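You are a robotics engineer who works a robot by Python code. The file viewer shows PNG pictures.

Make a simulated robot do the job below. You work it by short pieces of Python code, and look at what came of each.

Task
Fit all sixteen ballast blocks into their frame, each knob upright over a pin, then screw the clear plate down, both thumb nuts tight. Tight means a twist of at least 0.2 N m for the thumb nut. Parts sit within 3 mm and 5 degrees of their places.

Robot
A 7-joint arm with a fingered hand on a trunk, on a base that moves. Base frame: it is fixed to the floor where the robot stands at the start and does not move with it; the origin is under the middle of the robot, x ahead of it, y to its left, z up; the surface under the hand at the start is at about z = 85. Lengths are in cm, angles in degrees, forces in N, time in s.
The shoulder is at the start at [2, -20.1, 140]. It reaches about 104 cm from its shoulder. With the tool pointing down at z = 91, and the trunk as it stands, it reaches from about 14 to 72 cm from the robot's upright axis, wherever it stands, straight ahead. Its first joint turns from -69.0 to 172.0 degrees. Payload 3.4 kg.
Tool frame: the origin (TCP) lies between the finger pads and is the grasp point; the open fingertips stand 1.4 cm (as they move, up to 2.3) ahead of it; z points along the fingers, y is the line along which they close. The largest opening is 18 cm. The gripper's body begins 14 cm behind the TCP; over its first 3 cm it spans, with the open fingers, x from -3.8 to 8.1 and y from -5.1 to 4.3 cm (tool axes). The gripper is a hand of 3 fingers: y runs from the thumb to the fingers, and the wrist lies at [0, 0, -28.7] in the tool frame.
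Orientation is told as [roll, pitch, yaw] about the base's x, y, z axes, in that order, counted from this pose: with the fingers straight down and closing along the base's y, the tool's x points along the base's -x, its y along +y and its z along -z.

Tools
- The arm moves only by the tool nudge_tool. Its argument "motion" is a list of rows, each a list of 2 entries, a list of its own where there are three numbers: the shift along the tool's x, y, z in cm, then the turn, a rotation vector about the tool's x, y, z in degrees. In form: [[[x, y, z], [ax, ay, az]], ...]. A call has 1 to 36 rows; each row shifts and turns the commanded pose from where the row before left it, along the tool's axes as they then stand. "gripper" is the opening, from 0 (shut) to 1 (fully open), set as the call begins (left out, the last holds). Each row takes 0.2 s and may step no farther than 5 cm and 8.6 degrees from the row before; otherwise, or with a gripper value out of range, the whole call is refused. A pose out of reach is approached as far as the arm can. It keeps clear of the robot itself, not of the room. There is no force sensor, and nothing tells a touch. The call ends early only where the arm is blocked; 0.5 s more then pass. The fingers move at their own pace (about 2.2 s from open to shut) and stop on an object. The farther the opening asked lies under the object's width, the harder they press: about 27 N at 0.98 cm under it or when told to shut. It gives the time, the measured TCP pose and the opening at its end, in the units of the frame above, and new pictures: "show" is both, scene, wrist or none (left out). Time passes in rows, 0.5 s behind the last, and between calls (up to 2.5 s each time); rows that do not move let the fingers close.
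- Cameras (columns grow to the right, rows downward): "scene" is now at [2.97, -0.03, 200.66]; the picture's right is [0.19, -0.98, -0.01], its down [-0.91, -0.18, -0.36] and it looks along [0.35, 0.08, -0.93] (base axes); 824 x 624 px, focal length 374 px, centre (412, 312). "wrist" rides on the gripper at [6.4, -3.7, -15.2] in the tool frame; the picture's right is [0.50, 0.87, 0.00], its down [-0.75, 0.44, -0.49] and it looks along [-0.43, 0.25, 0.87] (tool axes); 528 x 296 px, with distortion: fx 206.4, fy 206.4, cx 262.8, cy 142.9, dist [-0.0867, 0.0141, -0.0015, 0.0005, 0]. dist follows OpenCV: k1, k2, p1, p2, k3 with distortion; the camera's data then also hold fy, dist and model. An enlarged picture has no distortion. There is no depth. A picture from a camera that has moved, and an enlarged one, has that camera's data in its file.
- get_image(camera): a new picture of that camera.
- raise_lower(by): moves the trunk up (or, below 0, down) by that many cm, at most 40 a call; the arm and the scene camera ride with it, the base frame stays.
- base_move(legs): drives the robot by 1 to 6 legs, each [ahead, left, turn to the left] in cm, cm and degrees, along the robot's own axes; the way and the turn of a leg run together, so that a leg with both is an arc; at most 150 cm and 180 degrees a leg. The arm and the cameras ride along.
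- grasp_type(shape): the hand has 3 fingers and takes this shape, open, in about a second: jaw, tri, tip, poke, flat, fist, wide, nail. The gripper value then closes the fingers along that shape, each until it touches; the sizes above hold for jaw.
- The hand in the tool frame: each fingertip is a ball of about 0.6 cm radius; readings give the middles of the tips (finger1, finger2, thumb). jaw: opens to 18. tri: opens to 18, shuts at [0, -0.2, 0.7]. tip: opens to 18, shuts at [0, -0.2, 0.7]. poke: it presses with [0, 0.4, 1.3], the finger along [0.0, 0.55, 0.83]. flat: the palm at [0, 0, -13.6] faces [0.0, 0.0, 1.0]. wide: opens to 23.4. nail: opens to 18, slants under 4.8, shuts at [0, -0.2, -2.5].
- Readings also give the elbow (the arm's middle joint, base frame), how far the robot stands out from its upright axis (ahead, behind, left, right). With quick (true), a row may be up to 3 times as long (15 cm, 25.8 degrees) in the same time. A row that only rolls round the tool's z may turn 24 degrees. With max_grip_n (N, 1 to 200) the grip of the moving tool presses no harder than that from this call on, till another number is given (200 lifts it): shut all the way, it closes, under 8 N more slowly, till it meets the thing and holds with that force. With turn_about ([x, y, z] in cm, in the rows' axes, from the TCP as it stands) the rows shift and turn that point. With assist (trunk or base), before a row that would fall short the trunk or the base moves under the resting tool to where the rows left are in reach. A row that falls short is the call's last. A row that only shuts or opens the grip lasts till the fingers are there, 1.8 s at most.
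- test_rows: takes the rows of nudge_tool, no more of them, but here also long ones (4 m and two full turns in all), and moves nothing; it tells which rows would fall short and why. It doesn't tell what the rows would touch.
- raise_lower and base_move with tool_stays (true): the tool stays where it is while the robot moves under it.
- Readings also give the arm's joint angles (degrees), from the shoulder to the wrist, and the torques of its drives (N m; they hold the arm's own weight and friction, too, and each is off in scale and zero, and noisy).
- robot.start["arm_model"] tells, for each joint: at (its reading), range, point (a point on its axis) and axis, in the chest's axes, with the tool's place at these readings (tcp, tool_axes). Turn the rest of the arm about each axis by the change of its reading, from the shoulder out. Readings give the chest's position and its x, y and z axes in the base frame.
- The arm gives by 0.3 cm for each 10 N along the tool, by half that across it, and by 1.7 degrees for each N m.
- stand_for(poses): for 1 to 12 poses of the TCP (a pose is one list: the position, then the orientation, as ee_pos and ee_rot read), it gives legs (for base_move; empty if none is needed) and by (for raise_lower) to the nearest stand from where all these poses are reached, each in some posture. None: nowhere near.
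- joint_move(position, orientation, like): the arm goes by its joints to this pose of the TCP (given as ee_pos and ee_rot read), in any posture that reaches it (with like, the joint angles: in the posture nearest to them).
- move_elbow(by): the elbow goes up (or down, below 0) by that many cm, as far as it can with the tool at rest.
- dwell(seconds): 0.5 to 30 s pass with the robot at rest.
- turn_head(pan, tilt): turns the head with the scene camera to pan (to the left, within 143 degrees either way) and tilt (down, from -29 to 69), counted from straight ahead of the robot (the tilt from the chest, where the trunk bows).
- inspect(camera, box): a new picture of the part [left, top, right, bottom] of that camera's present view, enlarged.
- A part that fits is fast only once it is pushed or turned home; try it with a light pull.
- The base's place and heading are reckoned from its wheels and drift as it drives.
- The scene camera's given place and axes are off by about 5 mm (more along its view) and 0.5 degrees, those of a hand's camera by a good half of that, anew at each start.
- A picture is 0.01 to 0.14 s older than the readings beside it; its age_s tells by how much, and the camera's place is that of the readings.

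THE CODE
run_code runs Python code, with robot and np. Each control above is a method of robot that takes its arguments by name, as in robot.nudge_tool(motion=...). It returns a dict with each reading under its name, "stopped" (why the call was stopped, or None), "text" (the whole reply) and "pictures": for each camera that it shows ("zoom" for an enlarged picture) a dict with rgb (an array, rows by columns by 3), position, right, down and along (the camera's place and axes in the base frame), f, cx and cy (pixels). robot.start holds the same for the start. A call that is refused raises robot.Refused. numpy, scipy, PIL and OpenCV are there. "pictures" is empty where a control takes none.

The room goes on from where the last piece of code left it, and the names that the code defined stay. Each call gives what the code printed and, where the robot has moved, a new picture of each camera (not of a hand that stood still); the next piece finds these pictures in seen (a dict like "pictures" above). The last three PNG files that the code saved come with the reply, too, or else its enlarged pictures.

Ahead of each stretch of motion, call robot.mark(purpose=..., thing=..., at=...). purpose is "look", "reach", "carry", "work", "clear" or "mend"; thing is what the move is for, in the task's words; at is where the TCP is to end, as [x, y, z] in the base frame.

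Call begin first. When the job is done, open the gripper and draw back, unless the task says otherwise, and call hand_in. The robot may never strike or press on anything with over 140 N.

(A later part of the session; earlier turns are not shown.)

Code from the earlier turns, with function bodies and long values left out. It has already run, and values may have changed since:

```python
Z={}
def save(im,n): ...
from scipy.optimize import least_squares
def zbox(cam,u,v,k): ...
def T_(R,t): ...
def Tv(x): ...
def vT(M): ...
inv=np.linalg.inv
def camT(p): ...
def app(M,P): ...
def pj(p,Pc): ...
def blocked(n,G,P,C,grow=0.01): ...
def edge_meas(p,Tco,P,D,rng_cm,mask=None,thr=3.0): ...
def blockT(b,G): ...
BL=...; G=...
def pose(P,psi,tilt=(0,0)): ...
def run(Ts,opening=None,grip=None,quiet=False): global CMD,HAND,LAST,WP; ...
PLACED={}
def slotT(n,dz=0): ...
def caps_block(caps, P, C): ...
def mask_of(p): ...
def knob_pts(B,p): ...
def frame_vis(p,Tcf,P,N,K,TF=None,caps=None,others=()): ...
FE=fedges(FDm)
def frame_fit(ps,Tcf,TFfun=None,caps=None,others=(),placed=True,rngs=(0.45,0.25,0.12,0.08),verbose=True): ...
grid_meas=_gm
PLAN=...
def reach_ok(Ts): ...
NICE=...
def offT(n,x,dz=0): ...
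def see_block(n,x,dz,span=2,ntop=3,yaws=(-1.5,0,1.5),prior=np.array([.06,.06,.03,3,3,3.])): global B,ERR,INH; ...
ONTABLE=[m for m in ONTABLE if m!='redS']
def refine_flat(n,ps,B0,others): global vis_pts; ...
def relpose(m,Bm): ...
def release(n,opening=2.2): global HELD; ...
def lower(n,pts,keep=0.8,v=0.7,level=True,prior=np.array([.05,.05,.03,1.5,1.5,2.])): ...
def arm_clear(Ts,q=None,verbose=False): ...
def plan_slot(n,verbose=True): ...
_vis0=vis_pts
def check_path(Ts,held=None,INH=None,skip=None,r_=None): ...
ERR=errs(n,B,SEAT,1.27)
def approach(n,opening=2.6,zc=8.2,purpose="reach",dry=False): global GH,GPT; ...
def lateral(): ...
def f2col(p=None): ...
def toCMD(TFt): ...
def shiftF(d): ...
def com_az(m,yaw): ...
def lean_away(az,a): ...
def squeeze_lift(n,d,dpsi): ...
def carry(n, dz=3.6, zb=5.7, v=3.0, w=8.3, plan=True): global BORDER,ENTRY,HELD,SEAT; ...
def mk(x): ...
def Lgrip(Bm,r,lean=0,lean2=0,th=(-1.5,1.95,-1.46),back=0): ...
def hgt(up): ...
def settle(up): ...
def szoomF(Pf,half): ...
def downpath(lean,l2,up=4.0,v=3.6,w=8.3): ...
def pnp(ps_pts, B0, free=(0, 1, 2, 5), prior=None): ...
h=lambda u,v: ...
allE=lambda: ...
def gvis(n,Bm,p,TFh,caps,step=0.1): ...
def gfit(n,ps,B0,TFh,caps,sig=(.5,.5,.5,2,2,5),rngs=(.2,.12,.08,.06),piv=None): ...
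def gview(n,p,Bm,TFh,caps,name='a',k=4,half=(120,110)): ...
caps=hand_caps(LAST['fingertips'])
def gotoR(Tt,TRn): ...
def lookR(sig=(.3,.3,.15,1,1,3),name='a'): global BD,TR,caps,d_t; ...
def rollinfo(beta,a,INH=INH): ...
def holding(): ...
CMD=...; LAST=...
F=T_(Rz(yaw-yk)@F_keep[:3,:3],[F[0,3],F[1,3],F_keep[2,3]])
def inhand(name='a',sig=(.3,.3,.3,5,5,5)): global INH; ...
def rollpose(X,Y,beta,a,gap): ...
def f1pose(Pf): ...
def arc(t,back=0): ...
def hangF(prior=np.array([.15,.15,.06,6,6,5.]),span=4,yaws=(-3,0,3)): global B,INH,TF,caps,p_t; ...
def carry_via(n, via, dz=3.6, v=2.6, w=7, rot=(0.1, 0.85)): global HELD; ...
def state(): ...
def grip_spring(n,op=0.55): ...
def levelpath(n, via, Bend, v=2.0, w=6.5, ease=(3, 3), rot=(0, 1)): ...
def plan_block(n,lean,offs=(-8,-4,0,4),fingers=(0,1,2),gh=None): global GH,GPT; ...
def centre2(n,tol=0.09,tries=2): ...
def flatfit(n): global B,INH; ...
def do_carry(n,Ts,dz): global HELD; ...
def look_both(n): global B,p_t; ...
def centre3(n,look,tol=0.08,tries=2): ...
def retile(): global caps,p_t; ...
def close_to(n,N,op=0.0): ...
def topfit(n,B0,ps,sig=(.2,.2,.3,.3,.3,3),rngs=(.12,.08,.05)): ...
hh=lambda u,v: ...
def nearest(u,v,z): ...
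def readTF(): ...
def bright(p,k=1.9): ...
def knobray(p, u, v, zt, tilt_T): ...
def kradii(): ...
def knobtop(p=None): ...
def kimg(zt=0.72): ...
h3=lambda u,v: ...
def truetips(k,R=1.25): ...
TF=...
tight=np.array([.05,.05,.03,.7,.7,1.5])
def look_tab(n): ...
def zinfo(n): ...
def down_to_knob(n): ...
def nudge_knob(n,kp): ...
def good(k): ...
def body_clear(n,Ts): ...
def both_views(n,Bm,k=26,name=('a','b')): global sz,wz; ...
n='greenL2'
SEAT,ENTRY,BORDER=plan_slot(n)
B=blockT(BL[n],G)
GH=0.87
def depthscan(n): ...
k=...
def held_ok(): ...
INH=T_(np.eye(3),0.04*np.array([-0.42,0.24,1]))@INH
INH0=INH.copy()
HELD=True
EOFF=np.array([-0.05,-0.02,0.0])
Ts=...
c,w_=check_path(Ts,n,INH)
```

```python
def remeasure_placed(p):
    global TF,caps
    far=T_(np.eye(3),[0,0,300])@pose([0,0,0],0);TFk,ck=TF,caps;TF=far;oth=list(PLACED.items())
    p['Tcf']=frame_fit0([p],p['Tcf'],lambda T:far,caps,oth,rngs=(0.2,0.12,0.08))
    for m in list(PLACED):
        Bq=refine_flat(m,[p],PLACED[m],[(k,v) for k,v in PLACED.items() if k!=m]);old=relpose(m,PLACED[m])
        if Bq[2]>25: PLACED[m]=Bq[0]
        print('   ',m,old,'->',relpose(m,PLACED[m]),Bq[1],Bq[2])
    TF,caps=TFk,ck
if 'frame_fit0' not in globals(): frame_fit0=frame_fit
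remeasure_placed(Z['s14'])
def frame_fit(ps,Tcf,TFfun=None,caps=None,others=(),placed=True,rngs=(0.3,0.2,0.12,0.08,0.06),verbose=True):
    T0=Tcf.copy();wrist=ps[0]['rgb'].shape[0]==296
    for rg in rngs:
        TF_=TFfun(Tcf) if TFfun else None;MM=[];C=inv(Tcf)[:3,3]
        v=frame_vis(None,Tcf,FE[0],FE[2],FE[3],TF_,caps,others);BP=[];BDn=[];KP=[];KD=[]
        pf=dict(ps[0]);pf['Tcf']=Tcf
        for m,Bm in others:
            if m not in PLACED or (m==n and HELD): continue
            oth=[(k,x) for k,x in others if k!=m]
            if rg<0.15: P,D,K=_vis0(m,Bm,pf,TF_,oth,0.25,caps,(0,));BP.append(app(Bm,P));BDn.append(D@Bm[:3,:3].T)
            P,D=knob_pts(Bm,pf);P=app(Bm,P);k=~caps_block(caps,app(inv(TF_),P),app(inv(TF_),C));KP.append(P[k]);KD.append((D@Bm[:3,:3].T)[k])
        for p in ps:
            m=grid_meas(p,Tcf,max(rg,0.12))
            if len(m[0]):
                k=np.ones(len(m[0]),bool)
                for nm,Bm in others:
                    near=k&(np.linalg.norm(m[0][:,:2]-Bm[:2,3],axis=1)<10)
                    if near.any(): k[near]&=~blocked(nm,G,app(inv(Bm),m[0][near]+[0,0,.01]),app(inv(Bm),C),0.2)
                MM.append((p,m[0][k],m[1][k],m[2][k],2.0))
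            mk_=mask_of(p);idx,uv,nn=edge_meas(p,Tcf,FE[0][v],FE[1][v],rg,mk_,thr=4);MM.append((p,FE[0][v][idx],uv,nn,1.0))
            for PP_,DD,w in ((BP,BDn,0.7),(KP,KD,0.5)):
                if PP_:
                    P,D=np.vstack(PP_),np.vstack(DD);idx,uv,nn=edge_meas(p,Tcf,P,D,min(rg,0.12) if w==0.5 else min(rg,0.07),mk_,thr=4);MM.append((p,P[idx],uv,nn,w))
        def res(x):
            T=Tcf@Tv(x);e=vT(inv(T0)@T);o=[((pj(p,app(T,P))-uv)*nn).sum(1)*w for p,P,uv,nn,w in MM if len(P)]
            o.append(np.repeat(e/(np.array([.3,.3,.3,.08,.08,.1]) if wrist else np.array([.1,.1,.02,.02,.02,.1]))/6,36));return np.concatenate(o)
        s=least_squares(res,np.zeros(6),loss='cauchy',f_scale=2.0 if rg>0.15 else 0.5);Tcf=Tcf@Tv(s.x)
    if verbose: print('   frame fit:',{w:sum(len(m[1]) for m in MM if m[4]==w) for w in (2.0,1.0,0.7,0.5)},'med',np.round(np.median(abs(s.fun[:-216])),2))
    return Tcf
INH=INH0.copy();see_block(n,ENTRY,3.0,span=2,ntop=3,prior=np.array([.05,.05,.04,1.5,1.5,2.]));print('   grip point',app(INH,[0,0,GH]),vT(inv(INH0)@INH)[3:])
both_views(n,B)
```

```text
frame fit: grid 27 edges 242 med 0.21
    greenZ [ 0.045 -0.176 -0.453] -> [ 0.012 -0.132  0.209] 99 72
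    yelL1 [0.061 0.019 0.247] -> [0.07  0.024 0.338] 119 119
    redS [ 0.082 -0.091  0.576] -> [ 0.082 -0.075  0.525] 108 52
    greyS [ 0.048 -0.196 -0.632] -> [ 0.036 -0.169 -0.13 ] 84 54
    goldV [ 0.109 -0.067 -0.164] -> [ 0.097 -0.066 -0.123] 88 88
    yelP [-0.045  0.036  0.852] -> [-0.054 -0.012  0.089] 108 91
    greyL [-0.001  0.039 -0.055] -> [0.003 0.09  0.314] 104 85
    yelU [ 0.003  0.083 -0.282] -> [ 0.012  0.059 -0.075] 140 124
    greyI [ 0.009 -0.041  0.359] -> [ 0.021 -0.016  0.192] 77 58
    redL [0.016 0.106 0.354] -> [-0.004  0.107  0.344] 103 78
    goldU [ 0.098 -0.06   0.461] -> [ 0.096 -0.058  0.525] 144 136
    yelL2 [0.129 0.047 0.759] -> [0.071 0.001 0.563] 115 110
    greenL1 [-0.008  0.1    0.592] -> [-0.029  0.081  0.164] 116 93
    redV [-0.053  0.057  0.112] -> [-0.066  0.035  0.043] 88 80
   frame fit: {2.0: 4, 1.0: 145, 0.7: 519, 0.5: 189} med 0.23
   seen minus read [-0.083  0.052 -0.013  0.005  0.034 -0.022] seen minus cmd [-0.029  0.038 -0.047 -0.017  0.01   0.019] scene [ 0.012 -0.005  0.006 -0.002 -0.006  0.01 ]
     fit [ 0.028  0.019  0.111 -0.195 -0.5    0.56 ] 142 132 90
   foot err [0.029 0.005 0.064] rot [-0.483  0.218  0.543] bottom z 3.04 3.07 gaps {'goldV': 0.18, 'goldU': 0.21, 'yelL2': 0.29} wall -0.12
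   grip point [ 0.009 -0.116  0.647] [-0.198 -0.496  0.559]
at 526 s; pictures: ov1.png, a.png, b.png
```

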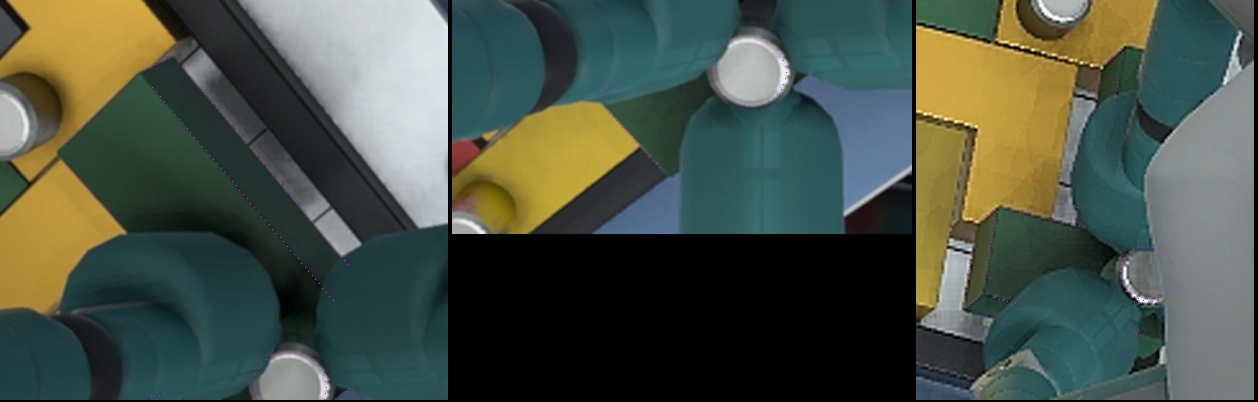

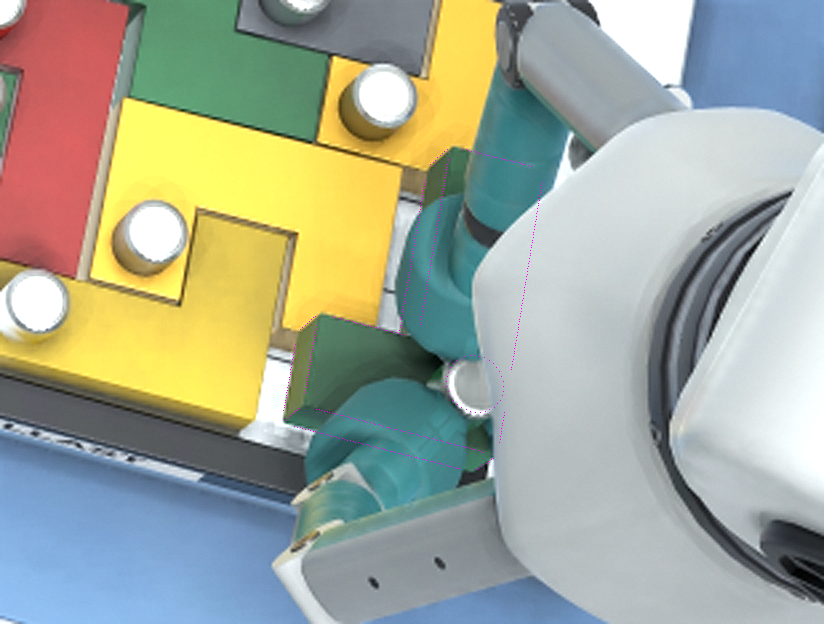

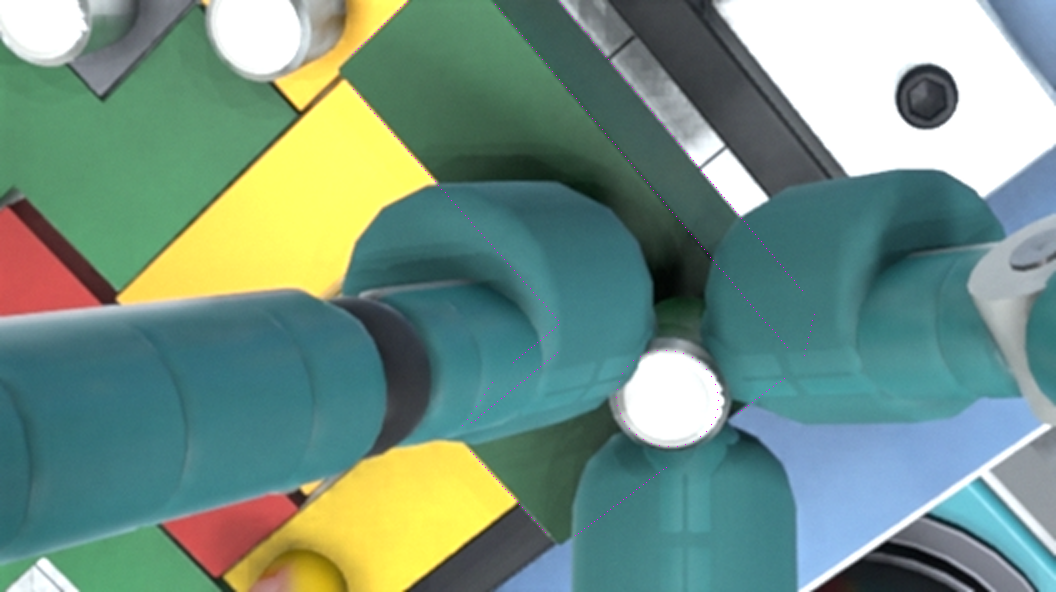

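```python
EMEAN=np.array([-0.03,0.03,-0.03,0,0,0]);SEAT=np.array([0.05,-0.01,0.2])
lower(n,[(ENTRY,2.3),(ENTRY,1.65),(SEAT,1.27)],keep=0.9,v=0.7,prior=np.array([.04,.04,.03,1,1,1.5]));print('   grip point',app(INH,[0,0,GH]),vT(inv(INH0)@INH)[3:],lateral(),f2col())
```

```text
t 526.8 open 0.9 q [44.8, 75.9, -82.6, 138.8, -133.1, 69.2, 54.6] tq [7.9, 8.35, 5.9, 4.96, 0.63, -0.24, 0.12]
   frame fit: {2.0: 4, 1.0: 118, 0.7: 511, 0.5: 231} med 0.24
   seen minus read [-0.013  0.025  0.066 -0.014  0.06  -0.14 ] seen minus cmd [-0.088 -0.021 -0.001 -0.184  0.108 -0.024] scene [ 0.005  0.003  0.005 -0.001 -0.005  0.01 ]
     fit [-0.008 -0.002 -0.02   0.231 -0.11  -0.158] 171 159 149
   foot err [-0.047 -0.049  0.025] rot [ 0.014 -0.263 -0.318] bottom z 1.29 1.32 gaps {'goldV': 0.19, 'goldU': 0.09, 'yelL2': 0.15} wall 0.02
   grip point [ 0.002 -0.113  0.667] [ 0.035 -0.604  0.402] [ 0.03  0.03 -0.03] 263.5
at 527 s; pictures: scene, wrist, ov1.png
```

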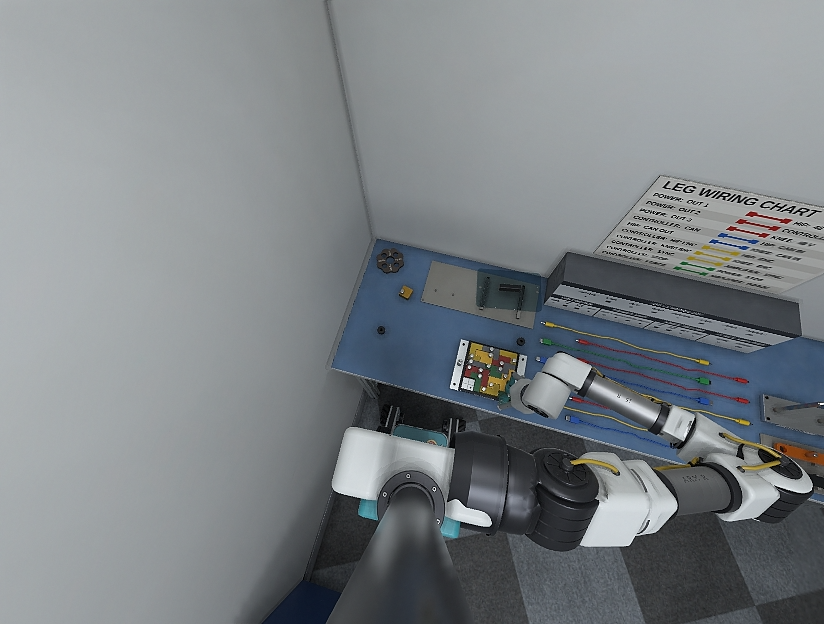

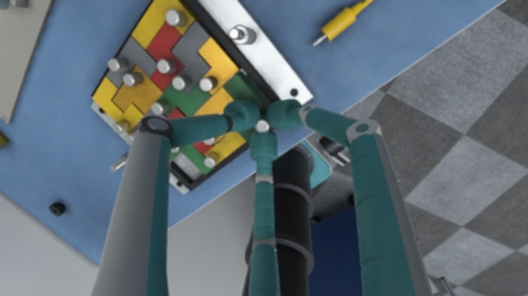

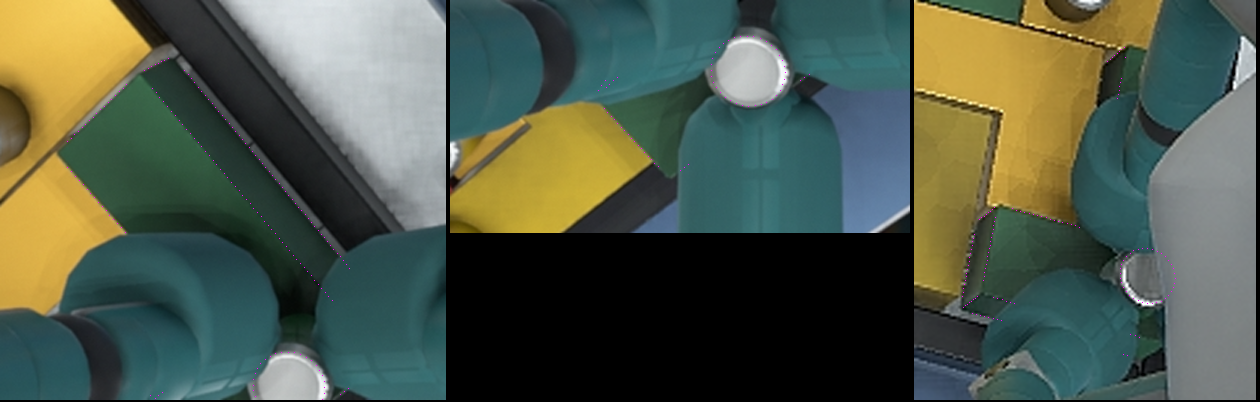

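```python
SEAT=np.array([0.05,0.0,0.2])
lower(n,[(SEAT,1.2),(SEAT,0.8)],v=0.45,level=False,keep=1.0,prior=tight)
if abs(ERR[0][2])<0.1 and np.abs(ERR[0][:2]).max()<0.11 and np.abs(ERR[1][:2]).max()<2:
    SEAT=np.array([0.02,-0.01,0.2]);lower(n,[(SEAT,-0.02)],v=0.45,level=False,keep=1.0,prior=tight)
    if ERR[4].mean()<0.15 and np.abs(ERR[0][:2]).max()<0.13: release(n,2.3)
```

```text
t 527.7 open 0.9 q [44.5, 75.6, -82.9, 138.1, -133.4, 68.5, 53.9] tq [8.21, 8.57, 5.73, 5.01, 0.62, -0.3, 0.08]
   frame fit: {2.0: 4, 1.0: 122, 0.7: 500, 0.5: 226} med 0.25
   seen minus read [-0.012 -0.04  -0.033  0.062  0.036 -0.107] seen minus cmd [-0.077 -0.047 -0.02   0.024  0.222  0.077] scene [-0.002  0.     0.005 -0.002 -0.006  0.007]
     fit [ 0.001  0.002  0.001 -0.049  0.3   -0.163] 166 141 127
   foot err [ 0.004 -0.006 -0.018] rot [ 0.398 -0.127  0.054] bottom z 0.77 0.8 gaps {'goldV': 0.13, 'goldU': 0.03, 'yelL2': 0.1} wall 0.08
t 528.4 open 0.9 q [43.8, 75.2, -83.2, 137.3, -134.4, 67.8, 54.0] tq [7.85, 8.41, 5.67, 4.64, 0.52, -0.16, 0.03]
   frame fit: {2.0: 2, 1.0: 96, 0.7: 491, 0.5: 203} med 0.24
   seen minus read [-0.168  0.002  0.093  0.017  0.095 -0.012] seen minus cmd [-0.046 -0.106  0.052  0.025  0.194  0.059] scene [ 0.009  0.008  0.004 -0.002 -0.006  0.009]
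     fit [-0.003  0.001  0.007  0.026  0.138 -0.181] 127 111 102
   foot err [ 0.034 -0.051  0.079] rot [ 0.508 -0.17  -0.183] bottom z 0.05 0.09 gaps {'goldV': 0.13, 'goldU': 0.09, 'yelL2': 0.15} wall 0.03
released: open 2.25 [[1.47, 0.82, 0.7], [-1.52, 0.95, 0.69], [0.01, -1.73, 0.77]]
   frame fit: {2.0: 3, 1.0: 105, 0.7: 570, 0.5: 281} med 0.22
   seen minus read [-0.04  -0.021  0.042 -0.078 -0.045 -0.099] seen minus cmd [-0.071 -0.115  0.098  0.032  0.211  0.018] scene [ 0.005  0.001  0.004 -0.003 -0.005  0.011]
    greenZ [ 0.021 -0.143  0.495] 125 86
    yelL1 [0.062 0.024 0.344] 185 185
    redS [ 0.072 -0.054  0.338] 203 136
    greyS [ 0.038 -0.172 -0.614] 207 123
    goldV [ 0.103 -0.067 -0.062] 252 221
    yelP [-0.047 -0.014  0.269] 180 179
    greyL [-0.001  0.054  0.375] 215 189
    yelU [ 0.018  0.081 -0.466] 158 149
    greyI [ 0.05  -0.031 -0.218] 82 54
    redL [-0.032  0.12   0.547] 143 123
    goldU [ 0.106 -0.045  0.422] 236 223
    yelL2 [0.073 0.    0.506] 309 284
    greenL1 [-0.036  0.086  0.32 ] 219 194
    redV [-0.072  0.042  0.252] 87 85
    greenL2 [ 0.043 -0.069 -0.042] 207 162
at 530 s; pictures: scene, wrist, ov1.png
```

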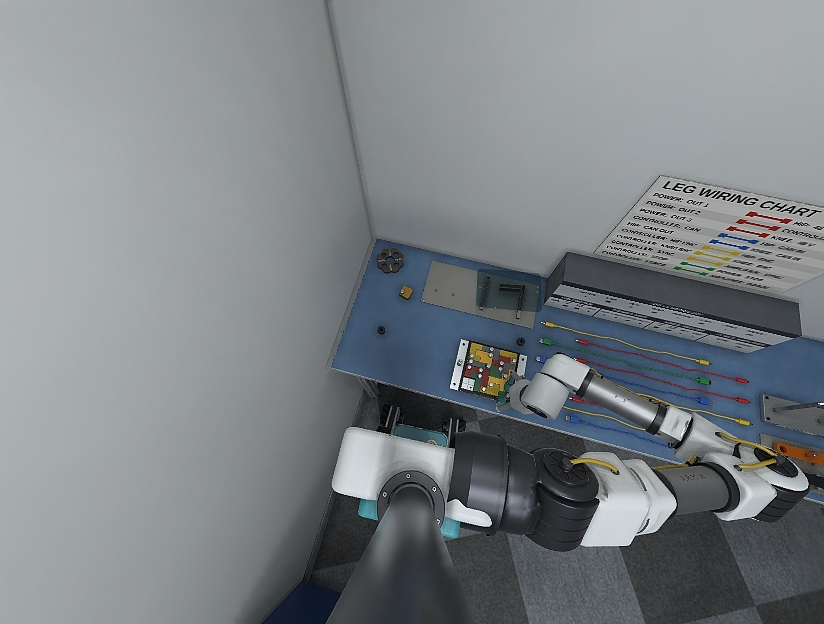

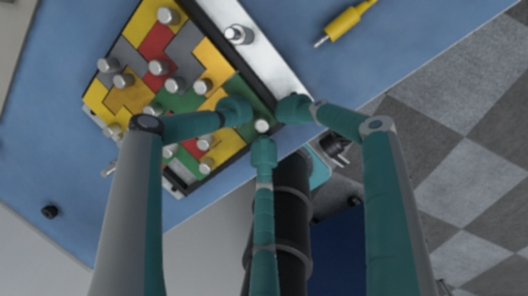

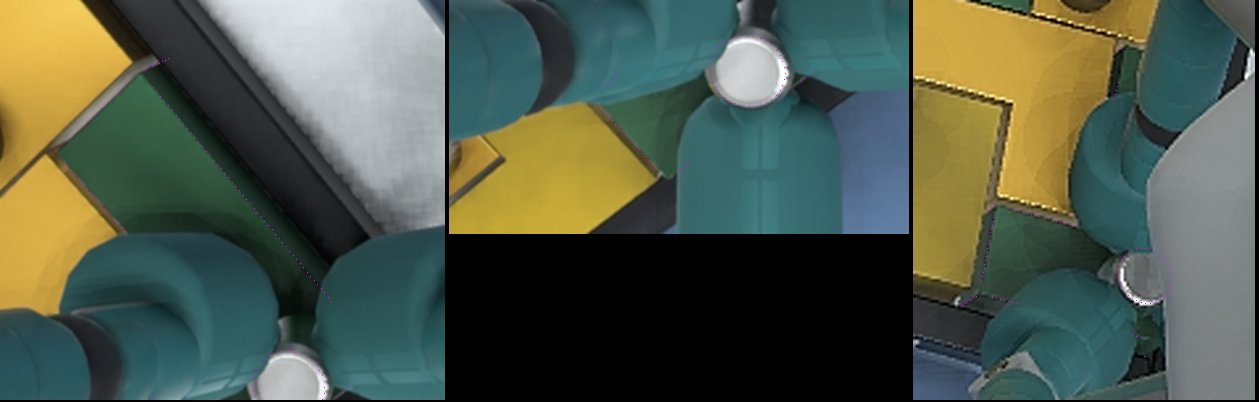

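```python
Z['pl_s']=[szoomF([29,-2,1],10),szoomF([28,7,1],22),szoomF([30,-11,1],22),szoomF([29,-2,2],22)];Z['nutR_s']=szoomF([12.3,-8,0],40);Z['nutL_s']=szoomF([4.6,36,0],40)
n='goldO';plan_block(n,8,offs=(0,),fingers=(2,),gh=0.86);SEAT,ENTRY,BORDER=plan_slot(n)
az=com_az(n,BL[n][2])[0];PLAN[n]=((az+90)%360,lean_away(az,8));print(PLAN[n]);B=blockT(BL[n],G)
approach(n,zc=7.4,opening=2.4)
GPT=np.array([0.0,-0.15,0.71]);GH=0.86
save(Z['pl_s'][0]['rgb'],'b')
```

```text
goldO com az at slot 45.0 1.27 turn 104.4 slot [-6.3  4.5] GH 0.86
th 0 pick 30.6 (np.float64(-6.89), np.float64(-4.07)) place 135.0 held [(0.16, 0.37), (0.86, 2.91), (1.42, 2.51)] open [(0.12, -0.03), (1.07, 3.15), (1.27, 2.52)] walls (np.float64(7.5), np.float64(10.7))
   seat [-0.025  0.025  0.   ] ({'greenL1': 0.04, 'redV': 0.04}, 0.06) entry [-0.2    0.225  0.   ] ({'greenL1': 0.24, 'redV': 0.22}, -0.14)
(np.float64(30.588647759947833), (np.float64(-6.89), np.float64(-4.07)))
   path: 16 rows; clearance block 9.00  fingers 0.36 greenL2@0 left wall 8.2 back wall 15.4
   arm (np.float64(7.5), np.float64(10.6), array([  56.,   -5.,  -67.,   60., -138.,   96.,  119.]))
t 533.4 open 2.34 cmd [61.367 27.347 89.612 30.782 -6.879 -4.122] hand-cmd [-0.038 -0.06   0.055  0.248 -0.093  0.159]
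   q [57.1, -4.6, -68.3, 60.2, -137.2, 96.2, 120.0] tq [20.78, -4.78, 6.36, 5.16, 0.58, -0.1, 0.1] tips [[1.47, 0.82, 0.7], [-1.63, 0.92, 0.69], [0.03, -1.71, 0.79]] trunk 4.0
n 149 med 0.07 inl 0.92
   seen minus read [ 0.118  0.006  0.038  0.024  0.005 -0.006] seen minus cmd [ 0.083 -0.052  0.093  0.258 -0.085  0.199]
   block vs map [-0.005 -0.     0.    -0.003  0.003 -0.078] (186, np.int64(150))
at 533 s; pictures: scene, wrist, ov2.png, b.png
```

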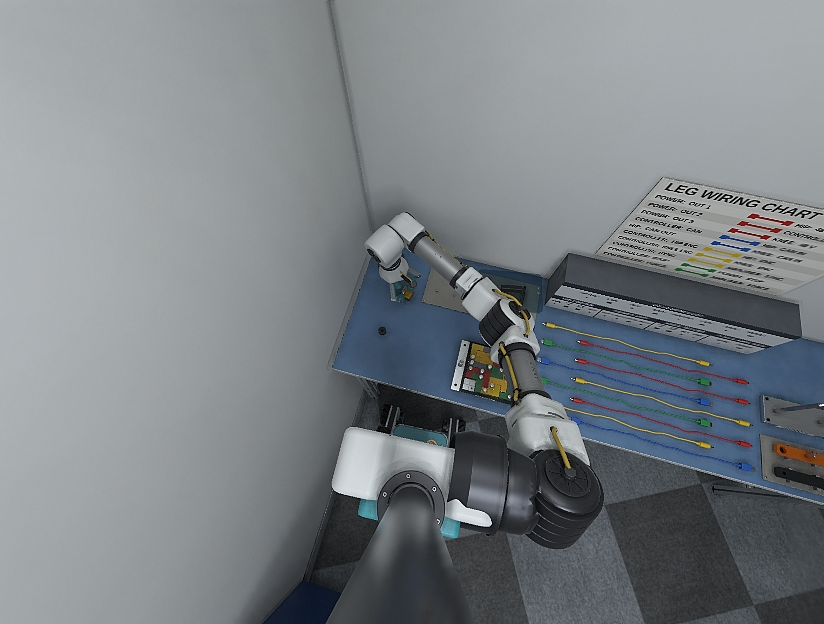

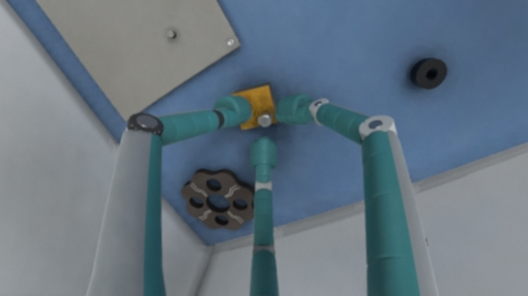

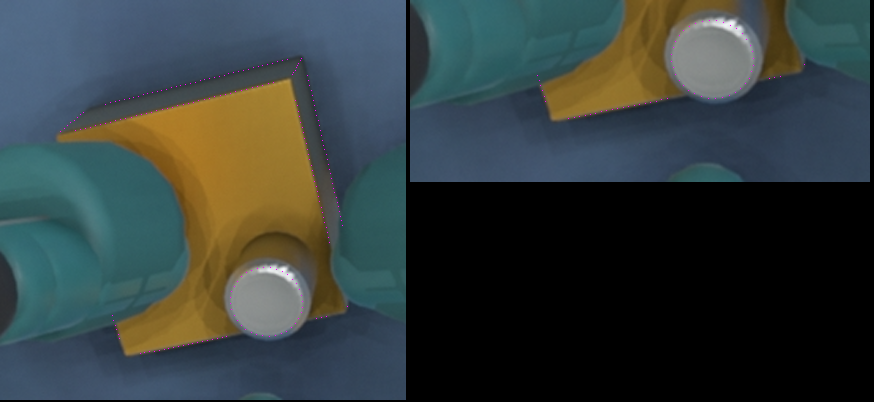

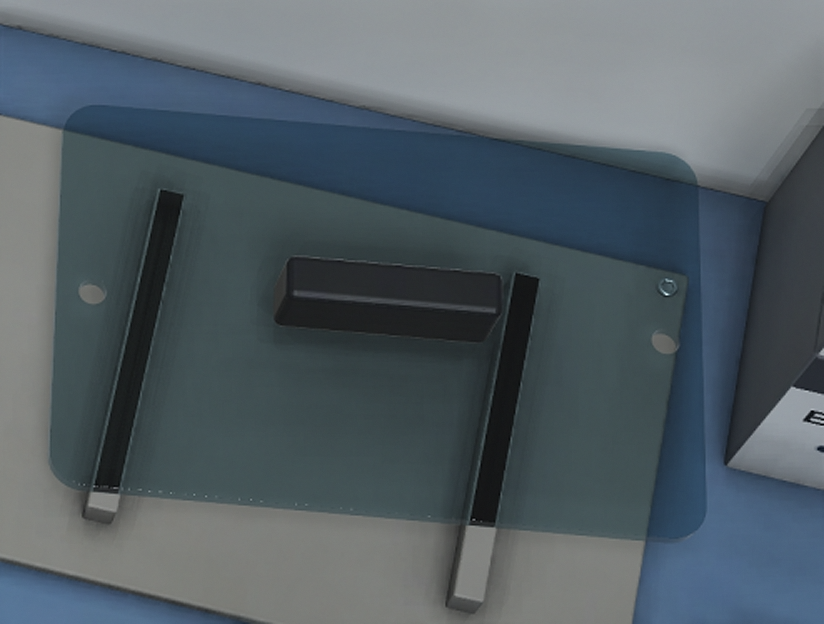

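```python
zz=zbox('wrist',429,73,6);zz['Tcf']=p_t[0]['Tcf']@np.eye(4);zz['Tcf']=inv(camT(zz))@camT(p_t[0])@p_t[0]['Tcf'];Z['nutL_d']=zz
plan_block(n,8,offs=(8,),fingers=(2,),gh=0.86);GPT=np.array([0.0,-0.15,0.71]);PLAN[n]=(38.6,PLAN[n][1])
ki=down_to_knob(n);depthscan(n);kp=app(inv(TF),[*BL[n][:2],G['zt']+GH])
if not good(kp): kp=nudge_knob(n,kp)
if good(kp) and abs(kp[2]-0.71)<0.1:
    robot.mark(purpose="reach",thing=NICE[n]+" ballast block",at=[float(x) for x in CMD[:3,3]])
    k=close_to(n,2);print(kradii())
    if abs(k[0])<0.11 and -0.24<k[1]<-0.02: k=close_to(n,12);print(kradii())
```

```text
goldO com az at slot 45.0 1.27 turn 104.5 slot [-6.3  4.5] GH 0.86
th 8 pick 38.5 (np.float64(-6.89), np.float64(-4.06)) place 143.0 held [(0.18, 0.56), (0.72, 2.76), (1.52, 2.69)] open [(0.15, 0.21), (0.9, 2.94), (1.41, 2.75)] walls (np.float64(7.5), np.float64(10.5))
n 196 med 0.13 inl 0.92
   seen minus read [ 0.074  0.012  0.038 -0.062 -0.009 -0.005] seen minus cmd [-0.007  0.075  0.007 -0.217  0.215  0.38 ]
   block vs map [-0.003 -0.002  0.    -0.004  0.003  0.046] (227, np.int64(158))
   tips over top: fit, read, cmd, ee [0.83 0.79 0.82 0.9 ] want 0.86
   knob in tool: fit [ 0.022 -0.292  0.697] image [ 0.09 -0.3   0.68]
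   free depth -0.2 [ 0.019 -0.293  0.694] (190, np.int64(180))
   free depth 0 [ 0.019 -0.293  0.695] (190, np.int64(180))
   free depth 0.2 [ 0.018 -0.293  0.696] (190, np.int64(180))
n 203 med 0.13 inl 0.89
   seen minus read [ 0.09  -0.184  0.006  0.029  0.003 -0.011] seen minus cmd [ 0.051  0.03  -0.032 -0.269  0.248  0.274]
   block vs map [-0.001 -0.     0.    -0.004  0.001 -0.025] (215, np.int64(163))
   knob in tool [ 0.023 -0.098  0.65 ]
   tips over top: fit, read, cmd, ee [0.81 0.8  0.84 0.83] want 0.86
t 536.1 2 N: open 1.01 [[0.92, 0.65, 0.74], [-0.96, 0.66, 0.61], [0.02, -1.0, 0.64]]
   moved by grip [-0.068  0.011  0.005 -0.329 -0.011  0.577] (170, np.int64(148)) grip point [ 0.052 -0.036  0.637]
   cage0 [116. 117. 127.] finger radii [1.13 1.16 1.  ] sideways [-0.1   0.09 -0.02] 264.5 tips over top [0.68 0.79 0.98]
[-0.02  0.1   1.1 ]
t 536.9 12 N: open 0.82 [[0.88, 0.45, 0.75], [-0.72, 0.56, 0.67], [0.06, -0.96, 0.71]]
   moved by grip [-0.093  0.025  0.015 -0.315  0.005  1.165] (160, np.int64(140)) grip point [ 0.056 -0.008  0.623]
   cage0 [119. 115. 125.] finger radii [0.99 0.91 0.96] sideways [ 0.05  0.12 -0.06] 264.5 tips over top [0.68 0.73 0.9 ]
[ 0.04 -0.01  0.95]
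at 537 s; pictures: scene, wrist, ov2.png, ov1.png
```

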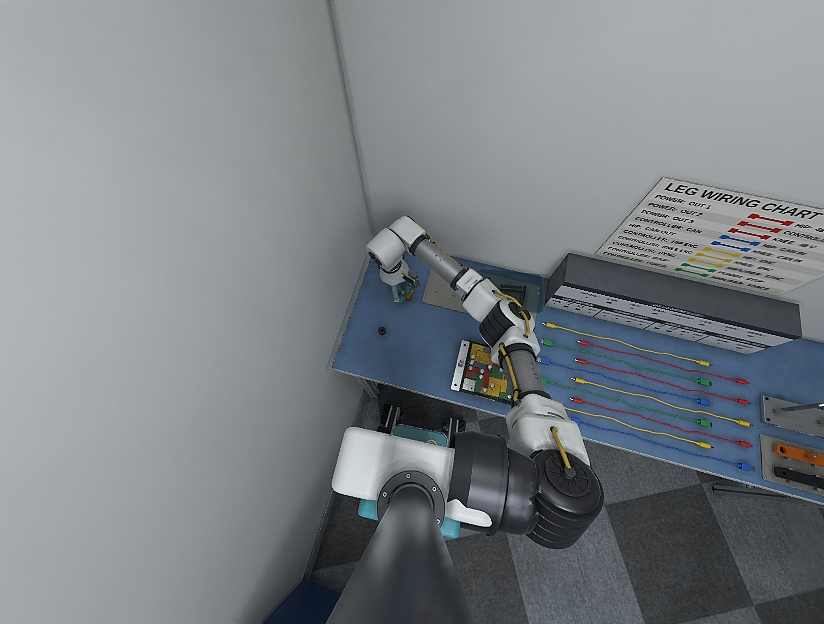

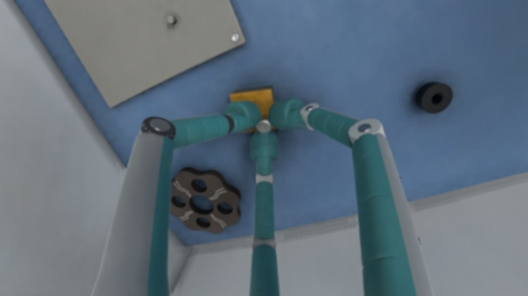

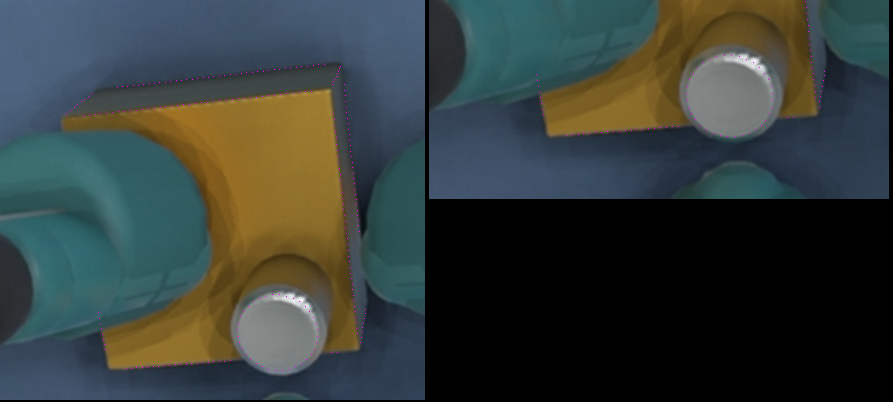

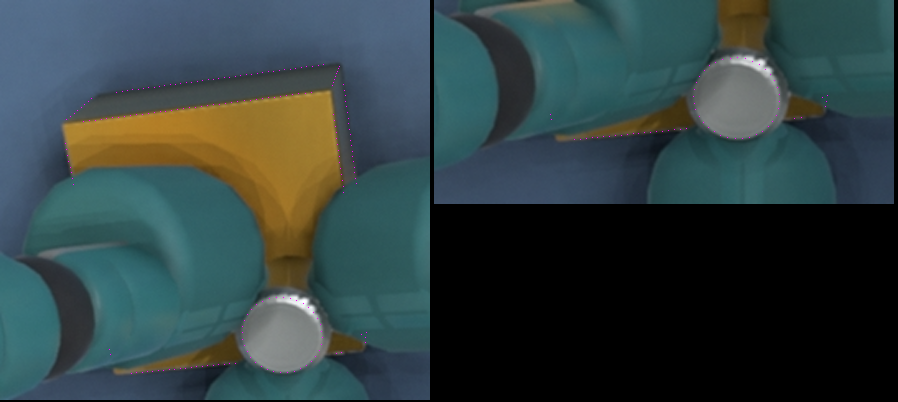

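```python
INH0=INH.copy();HELD=True;TURN=None
EOFF=np.array([-0.05,-0.03,0.0])
Ts=levelpath(n,[(17.4,32.4,0.1),(10,26.8,0.7),(1,19,1.5),(-4.6,12.5,3.1),(-6.3,7.2,3.3)],T_(np.eye(3),-EOFF)@offT(n,ENTRY,2.9),v=2.1,w=7,ease=(4,4),rot=(0.03,0.55));c,w_=check_path(Ts,n,INH);print(arm_clear(Ts),body_clear(n,Ts))
def do_carry(n,Ts,dz):
    global HELD
    if n in ONTABLE: ONTABLE.remove(n)
    robot.mark(purpose="carry",thing=NICE[n]+" ballast block",at=[float(x) for x in (F@slotT(n)@inv(INH))[:3,3]])
    run(Ts)
    if not held_ok(): print('EMPTY HAND');HELD=False;return False
    see_block(n,ENTRY,dz,span=3,ntop=3,yaws=(-2,0,2),prior=np.array([.06,.06,.04,2.5,2.5,3.]));print('   grip point',app(INH,[0,0,GH]),'turn in hand',vT(inv(INH0)@INH)[3:],lateral(),f2col());return True
if c>0.25 and w_>1 and body_clear(n,Ts)>0.5 and reach_ok(Ts): do_carry(n,Ts,2.9)
```

```text
path: 27 rows; clearance block 0.93 greenL1@26 fingers 2.63 yelL2@26 left wall 8.3 back wall 15.0
(np.float64(7.8), np.float64(10.9), array([  60.,   56.,  -95.,  137., -128.,   77.,   37.])) 0.96
t 542.8 open 0.78 cmd [ 36.788  -1.109  92.152 141.558   5.419  -5.159] hand-cmd [ 0.028  0.058  0.04   0.251 -0.023  0.046]
   q [59.8, 54.2, -93.7, 136.6, -128.0, 78.8, 37.7] tq [12.87, 4.21, 6.91, 4.83, 0.83, -0.27, 0.05] tips [[0.72, 0.53, 0.69], [-0.72, 0.56, 0.67], [0.02, -0.91, 0.65]] trunk 4.0
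   frame fit: {2.0: 0, 1.0: 150, 0.7: 577, 0.5: 194} med 0.3
   seen minus read [-0.067 -0.022  0.006  0.035 -0.092  0.02 ] seen minus cmd [-0.042  0.037  0.046  0.271 -0.158  0.052] scene [ 0.001  0.006  0.002 -0.    -0.001  0.011]
     fit [-0.009 -0.009 -0.033  0.956  0.753  0.251] 146 132 117
   foot err [-0.031  0.01   0.013] rot [-0.937  0.982  0.513] bottom z 2.82 2.94 gaps {'greenL1': 0.26, 'redV': 0.27} wall -0.17
   grip point [ 0.069 -0.003  0.656] turn in hand [0.956 0.753 0.25 ] [-0.1   0.12 -0.02] 264.0
at 543 s; pictures: scene, wrist, ov1.png
```

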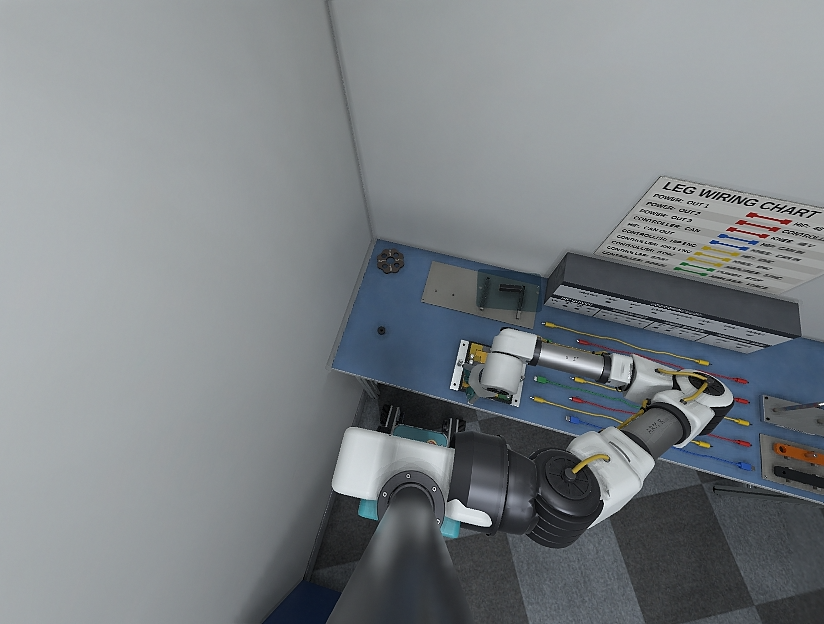

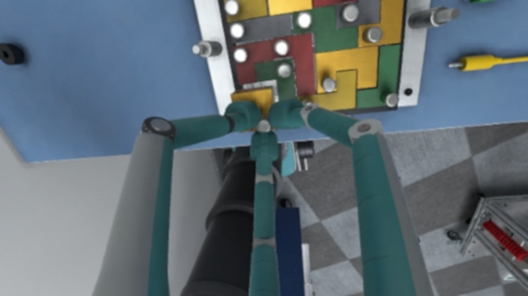

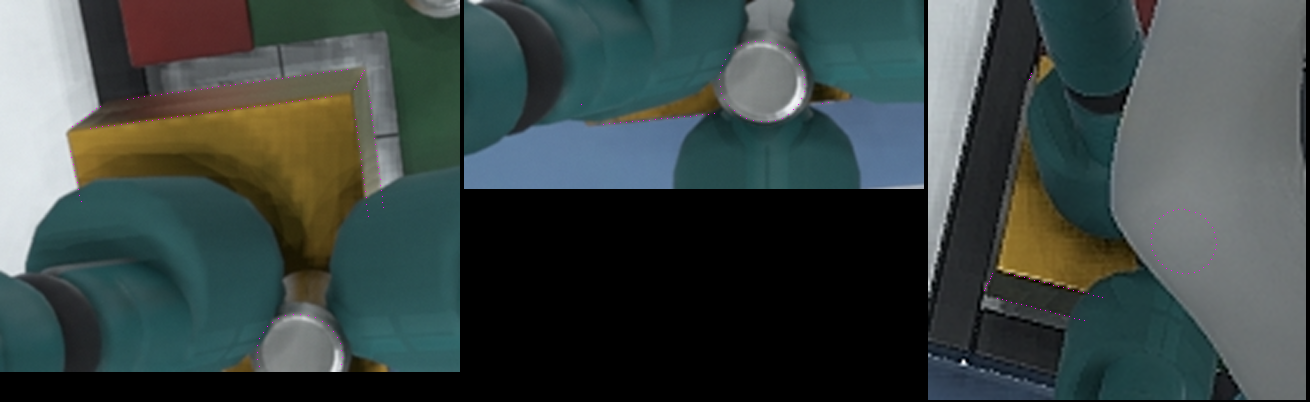

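```python
EMEAN=np.array([-0.04,0.02,0.03,0.1,-0.1,0.05]);SEAT=np.array([-0.01,0.01,0.1])
lower(n,[(ENTRY,2.3),(ENTRY,1.7),(SEAT,1.3)],keep=0.9,v=0.6,prior=np.array([.04,.04,.03,1,1,1.5]));print('   grip point',app(INH,[0,0,GH]),vT(inv(INH0)@INH)[3:],lateral(),f2col())
```

```text
t 544.2 open 0.78 q [57.8, 55.3, -94.5, 135.8, -131.3, 76.2, 37.6] tq [12.08, 5.02, 6.4, 4.81, 0.73, -0.07, 0.03]
   frame fit: {2.0: 0, 1.0: 130, 0.7: 327, 0.5: 202} med 0.37
   seen minus read [ 0.02  -0.01  -0.061  0.004 -0.196  0.006] seen minus cmd [ 0.096 -0.046  0.071  0.039 -0.432  0.322] scene [ 0.005  0.009  0.001  0.002 -0.002  0.   ]
     fit [ 0.015  0.008 -0.031 -0.06  -1.062  0.792] 87 82 58
   foot err [ 0.114 -0.03  -0.005] rot [0.808 0.233 0.576] bottom z 1.27 1.34 gaps {'greenL1': -0.06, 'redV': -0.07} wall 0.08
   grip point [ 0.052 -0.005  0.687] [ 0.904 -0.316  1.033] [-0.1   0.12 -0.02] 264.0
at 544 s; pictures: scene, wrist, ov1.png
```

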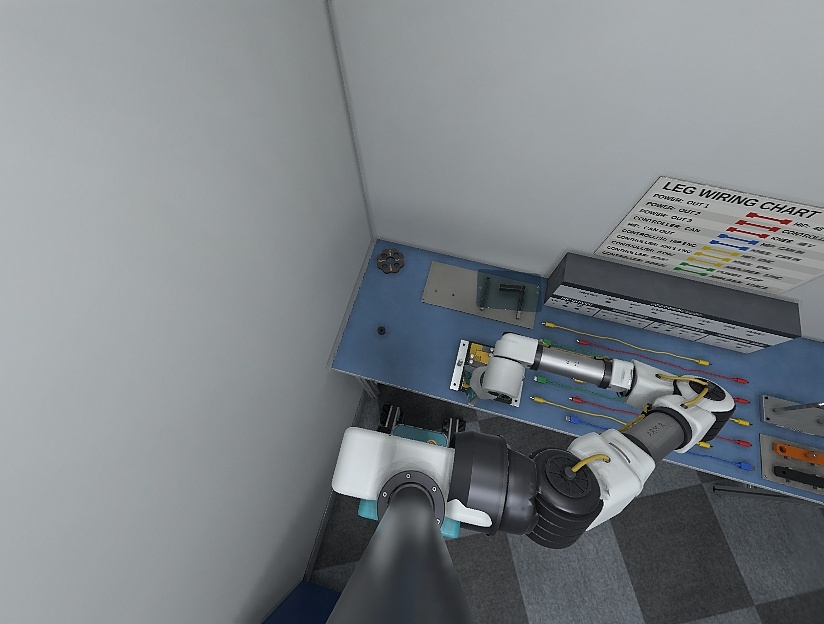

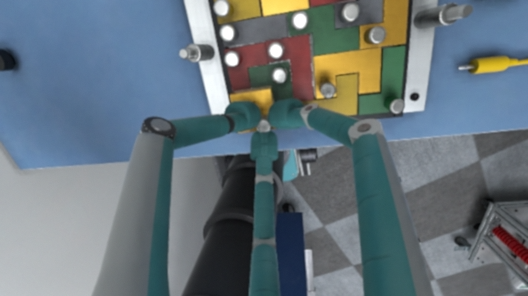

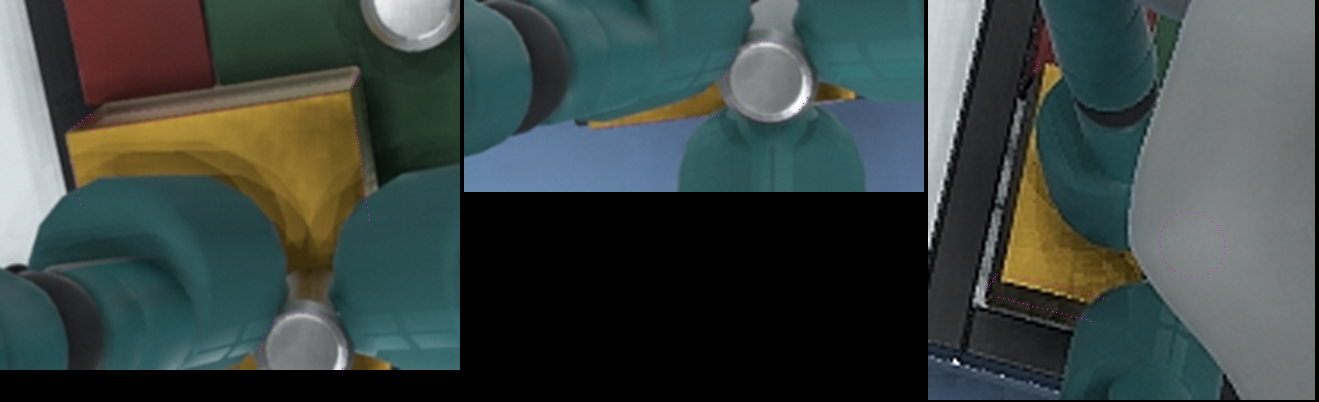

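```python
SEAT=np.array([0.04,-0.01,0.4])
lower(n,[(SEAT,1.2),(SEAT,0.8)],v=0.45,level=False,keep=1.0,prior=tight)
if abs(ERR[0][2])<0.1 and np.abs(ERR[0][:2]).max()<0.1 and np.abs(ERR[1][:2]).max()<2:
    SEAT=np.array([0.01,0.0,0.4]);lower(n,[(SEAT,-0.02)],v=0.45,level=False,keep=1.0,prior=tight)
    if ERR[4].mean()<0.15 and np.abs(ERR[0][:2]).max()<0.13: release(n,2.0)
```

```text
t 545.0 open 0.78 q [57.2, 55.1, -94.8, 135.4, -132.1, 75.9, 37.7] tq [11.34, 4.11, 5.75, 5.3, 0.88, -0.15, 0.09]
   frame fit: {2.0: 0, 1.0: 113, 0.7: 551, 0.5: 232} med 0.31
   seen minus read [ 0.049 -0.105 -0.109  0.032 -0.197  0.027] seen minus cmd [-0.099 -0.024  0.03   0.275 -0.378  0.264] scene [ 0.01   0.007  0.003  0.    -0.002  0.004]
     fit [ 0.015 -0.014 -0.007 -0.435 -0.528 -1.013] 99 78 54
   foot err [-0.154  0.066 -0.045] rot [ 1.413 -0.311 -0.795] bottom z 0.73 0.83 gaps {'greenL1': 0.05, 'redV': 0.12} wall -0.03
at 545 s; pictures: scene, wrist, ov1.png
```

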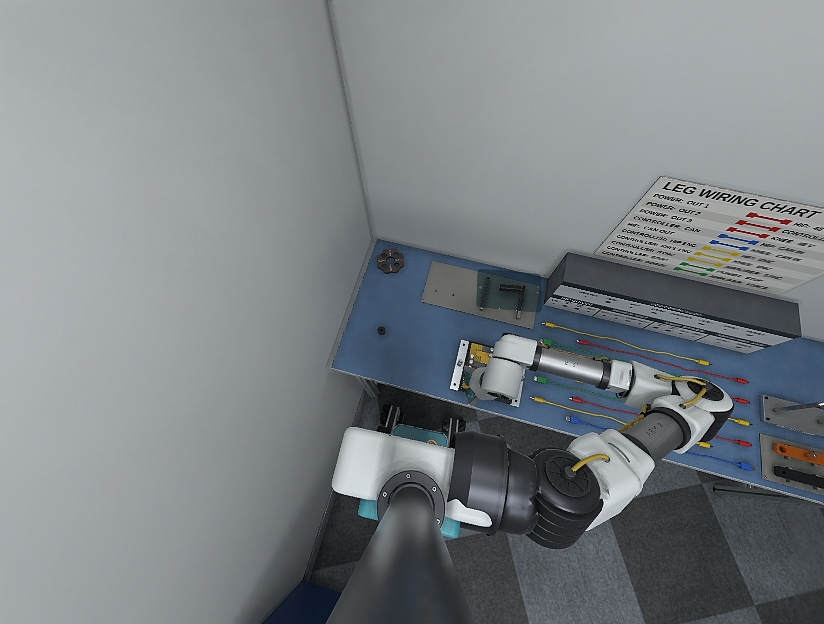

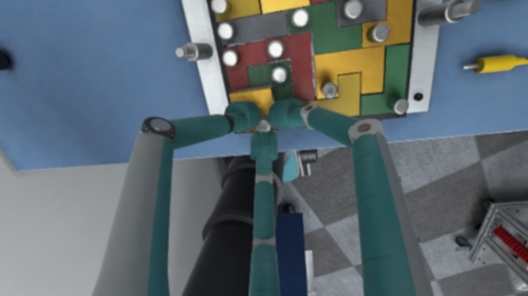

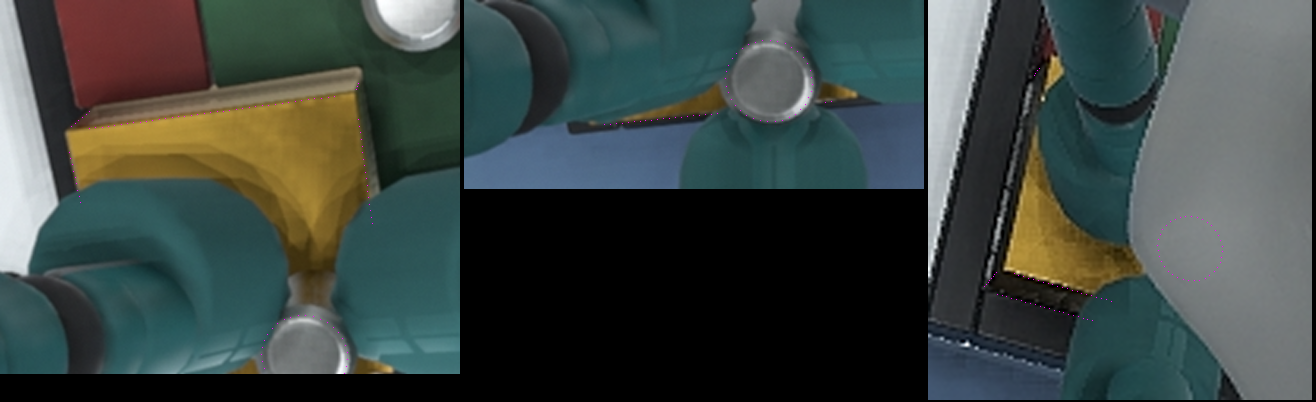

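```python
run([shiftF([0.08,-0.03,-0.03]),shiftF([0.08,-0.03,-0.42]),shiftF([0.08,-0.03,-0.78])],quiet=True);print(LAST['time_s'],LAST['opening'])
see_block(n,np.zeros(3),0.0,ntop=2,prior=np.array([.05,.05,.08,1,1,1.5]));print('   grip point',app(INH,[0,0,GH]),vT(inv(INH0)@INH)[3:],lateral(),f2col())
if ERR[4].mean()<0.15 and np.abs(ERR[0][:2]).max()<0.15: release(n,2.0)
```

```text
546.0 0.78
   frame fit: {2.0: 0, 1.0: 123, 0.7: 500, 0.5: 242} med 0.35
   seen minus read [-0.025  0.008 -0.032  0.014 -0.19   0.01 ] seen minus cmd [-0.055 -0.04   0.009  0.319 -0.369  0.281] scene [ 0.01   0.002  0.002  0.    -0.002  0.001]
     fit [-0.017  0.005  0.022  0.315  0.417  0.518] 101 87 75
   foot err [-0.01  -0.028 -0.024] rot [ 1.011 -0.004  0.172] bottom z -0.04 0.02 gaps {'greenL1': -0.01, 'redV': 0.04} wall 0.07
   grip point [ 0.062 -0.009  0.67 ] [ 0.734 -0.484  0.525] [-0.1   0.12 -0.02] 264.0
released: open 2.13 [[1.47, 0.8, 0.52], [-1.34, 0.84, 0.67], [0.06, -1.58, 0.72]]
   frame fit: {2.0: 0, 1.0: 154, 0.7: 558, 0.5: 287} med 0.39
   seen minus read [-0.023  0.001 -0.043  0.029 -0.082  0.028] seen minus cmd [-0.087 -0.061 -0.026  0.301 -0.258  0.245] scene [ 0.008  0.006  0.003  0.    -0.001  0.007]
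    greenZ [ 0.053 -0.131 -0.619] 99 48
    yelL1 [0.062 0.024 0.344] 17 8
    redS [-0.021 -0.014  0.87 ] 32 26
    greyS [ 0.038 -0.172 -0.614] 22 20
    goldV [ 0.107 -0.069 -0.025] 67 67
    yelP [-0.049 -0.036  0.156] 106 106
    greyL [-0.005  0.143  0.175] 45 45
    yelU [ 0.01   0.073 -0.294] 190 175
    greyI [ 0.044 -0.029 -0.122] 197 124
    redL [0.005 0.096 0.597] 218 201
    goldU [ 0.096 -0.018  0.758] 174 120
    yelL2 [0.083 0.018 0.405] 70 53
    greenL1 [-0.004  0.019  0.143] 160 113
    redV [-0.073  0.038 -0.16 ] 183 156
    greenL2 [ 0.035 -0.071  0.064] 66 66
    goldO [-0.006 -0.082  0.266] 167 140
at 547 s; pictures: scene, wrist, ov1.png
```

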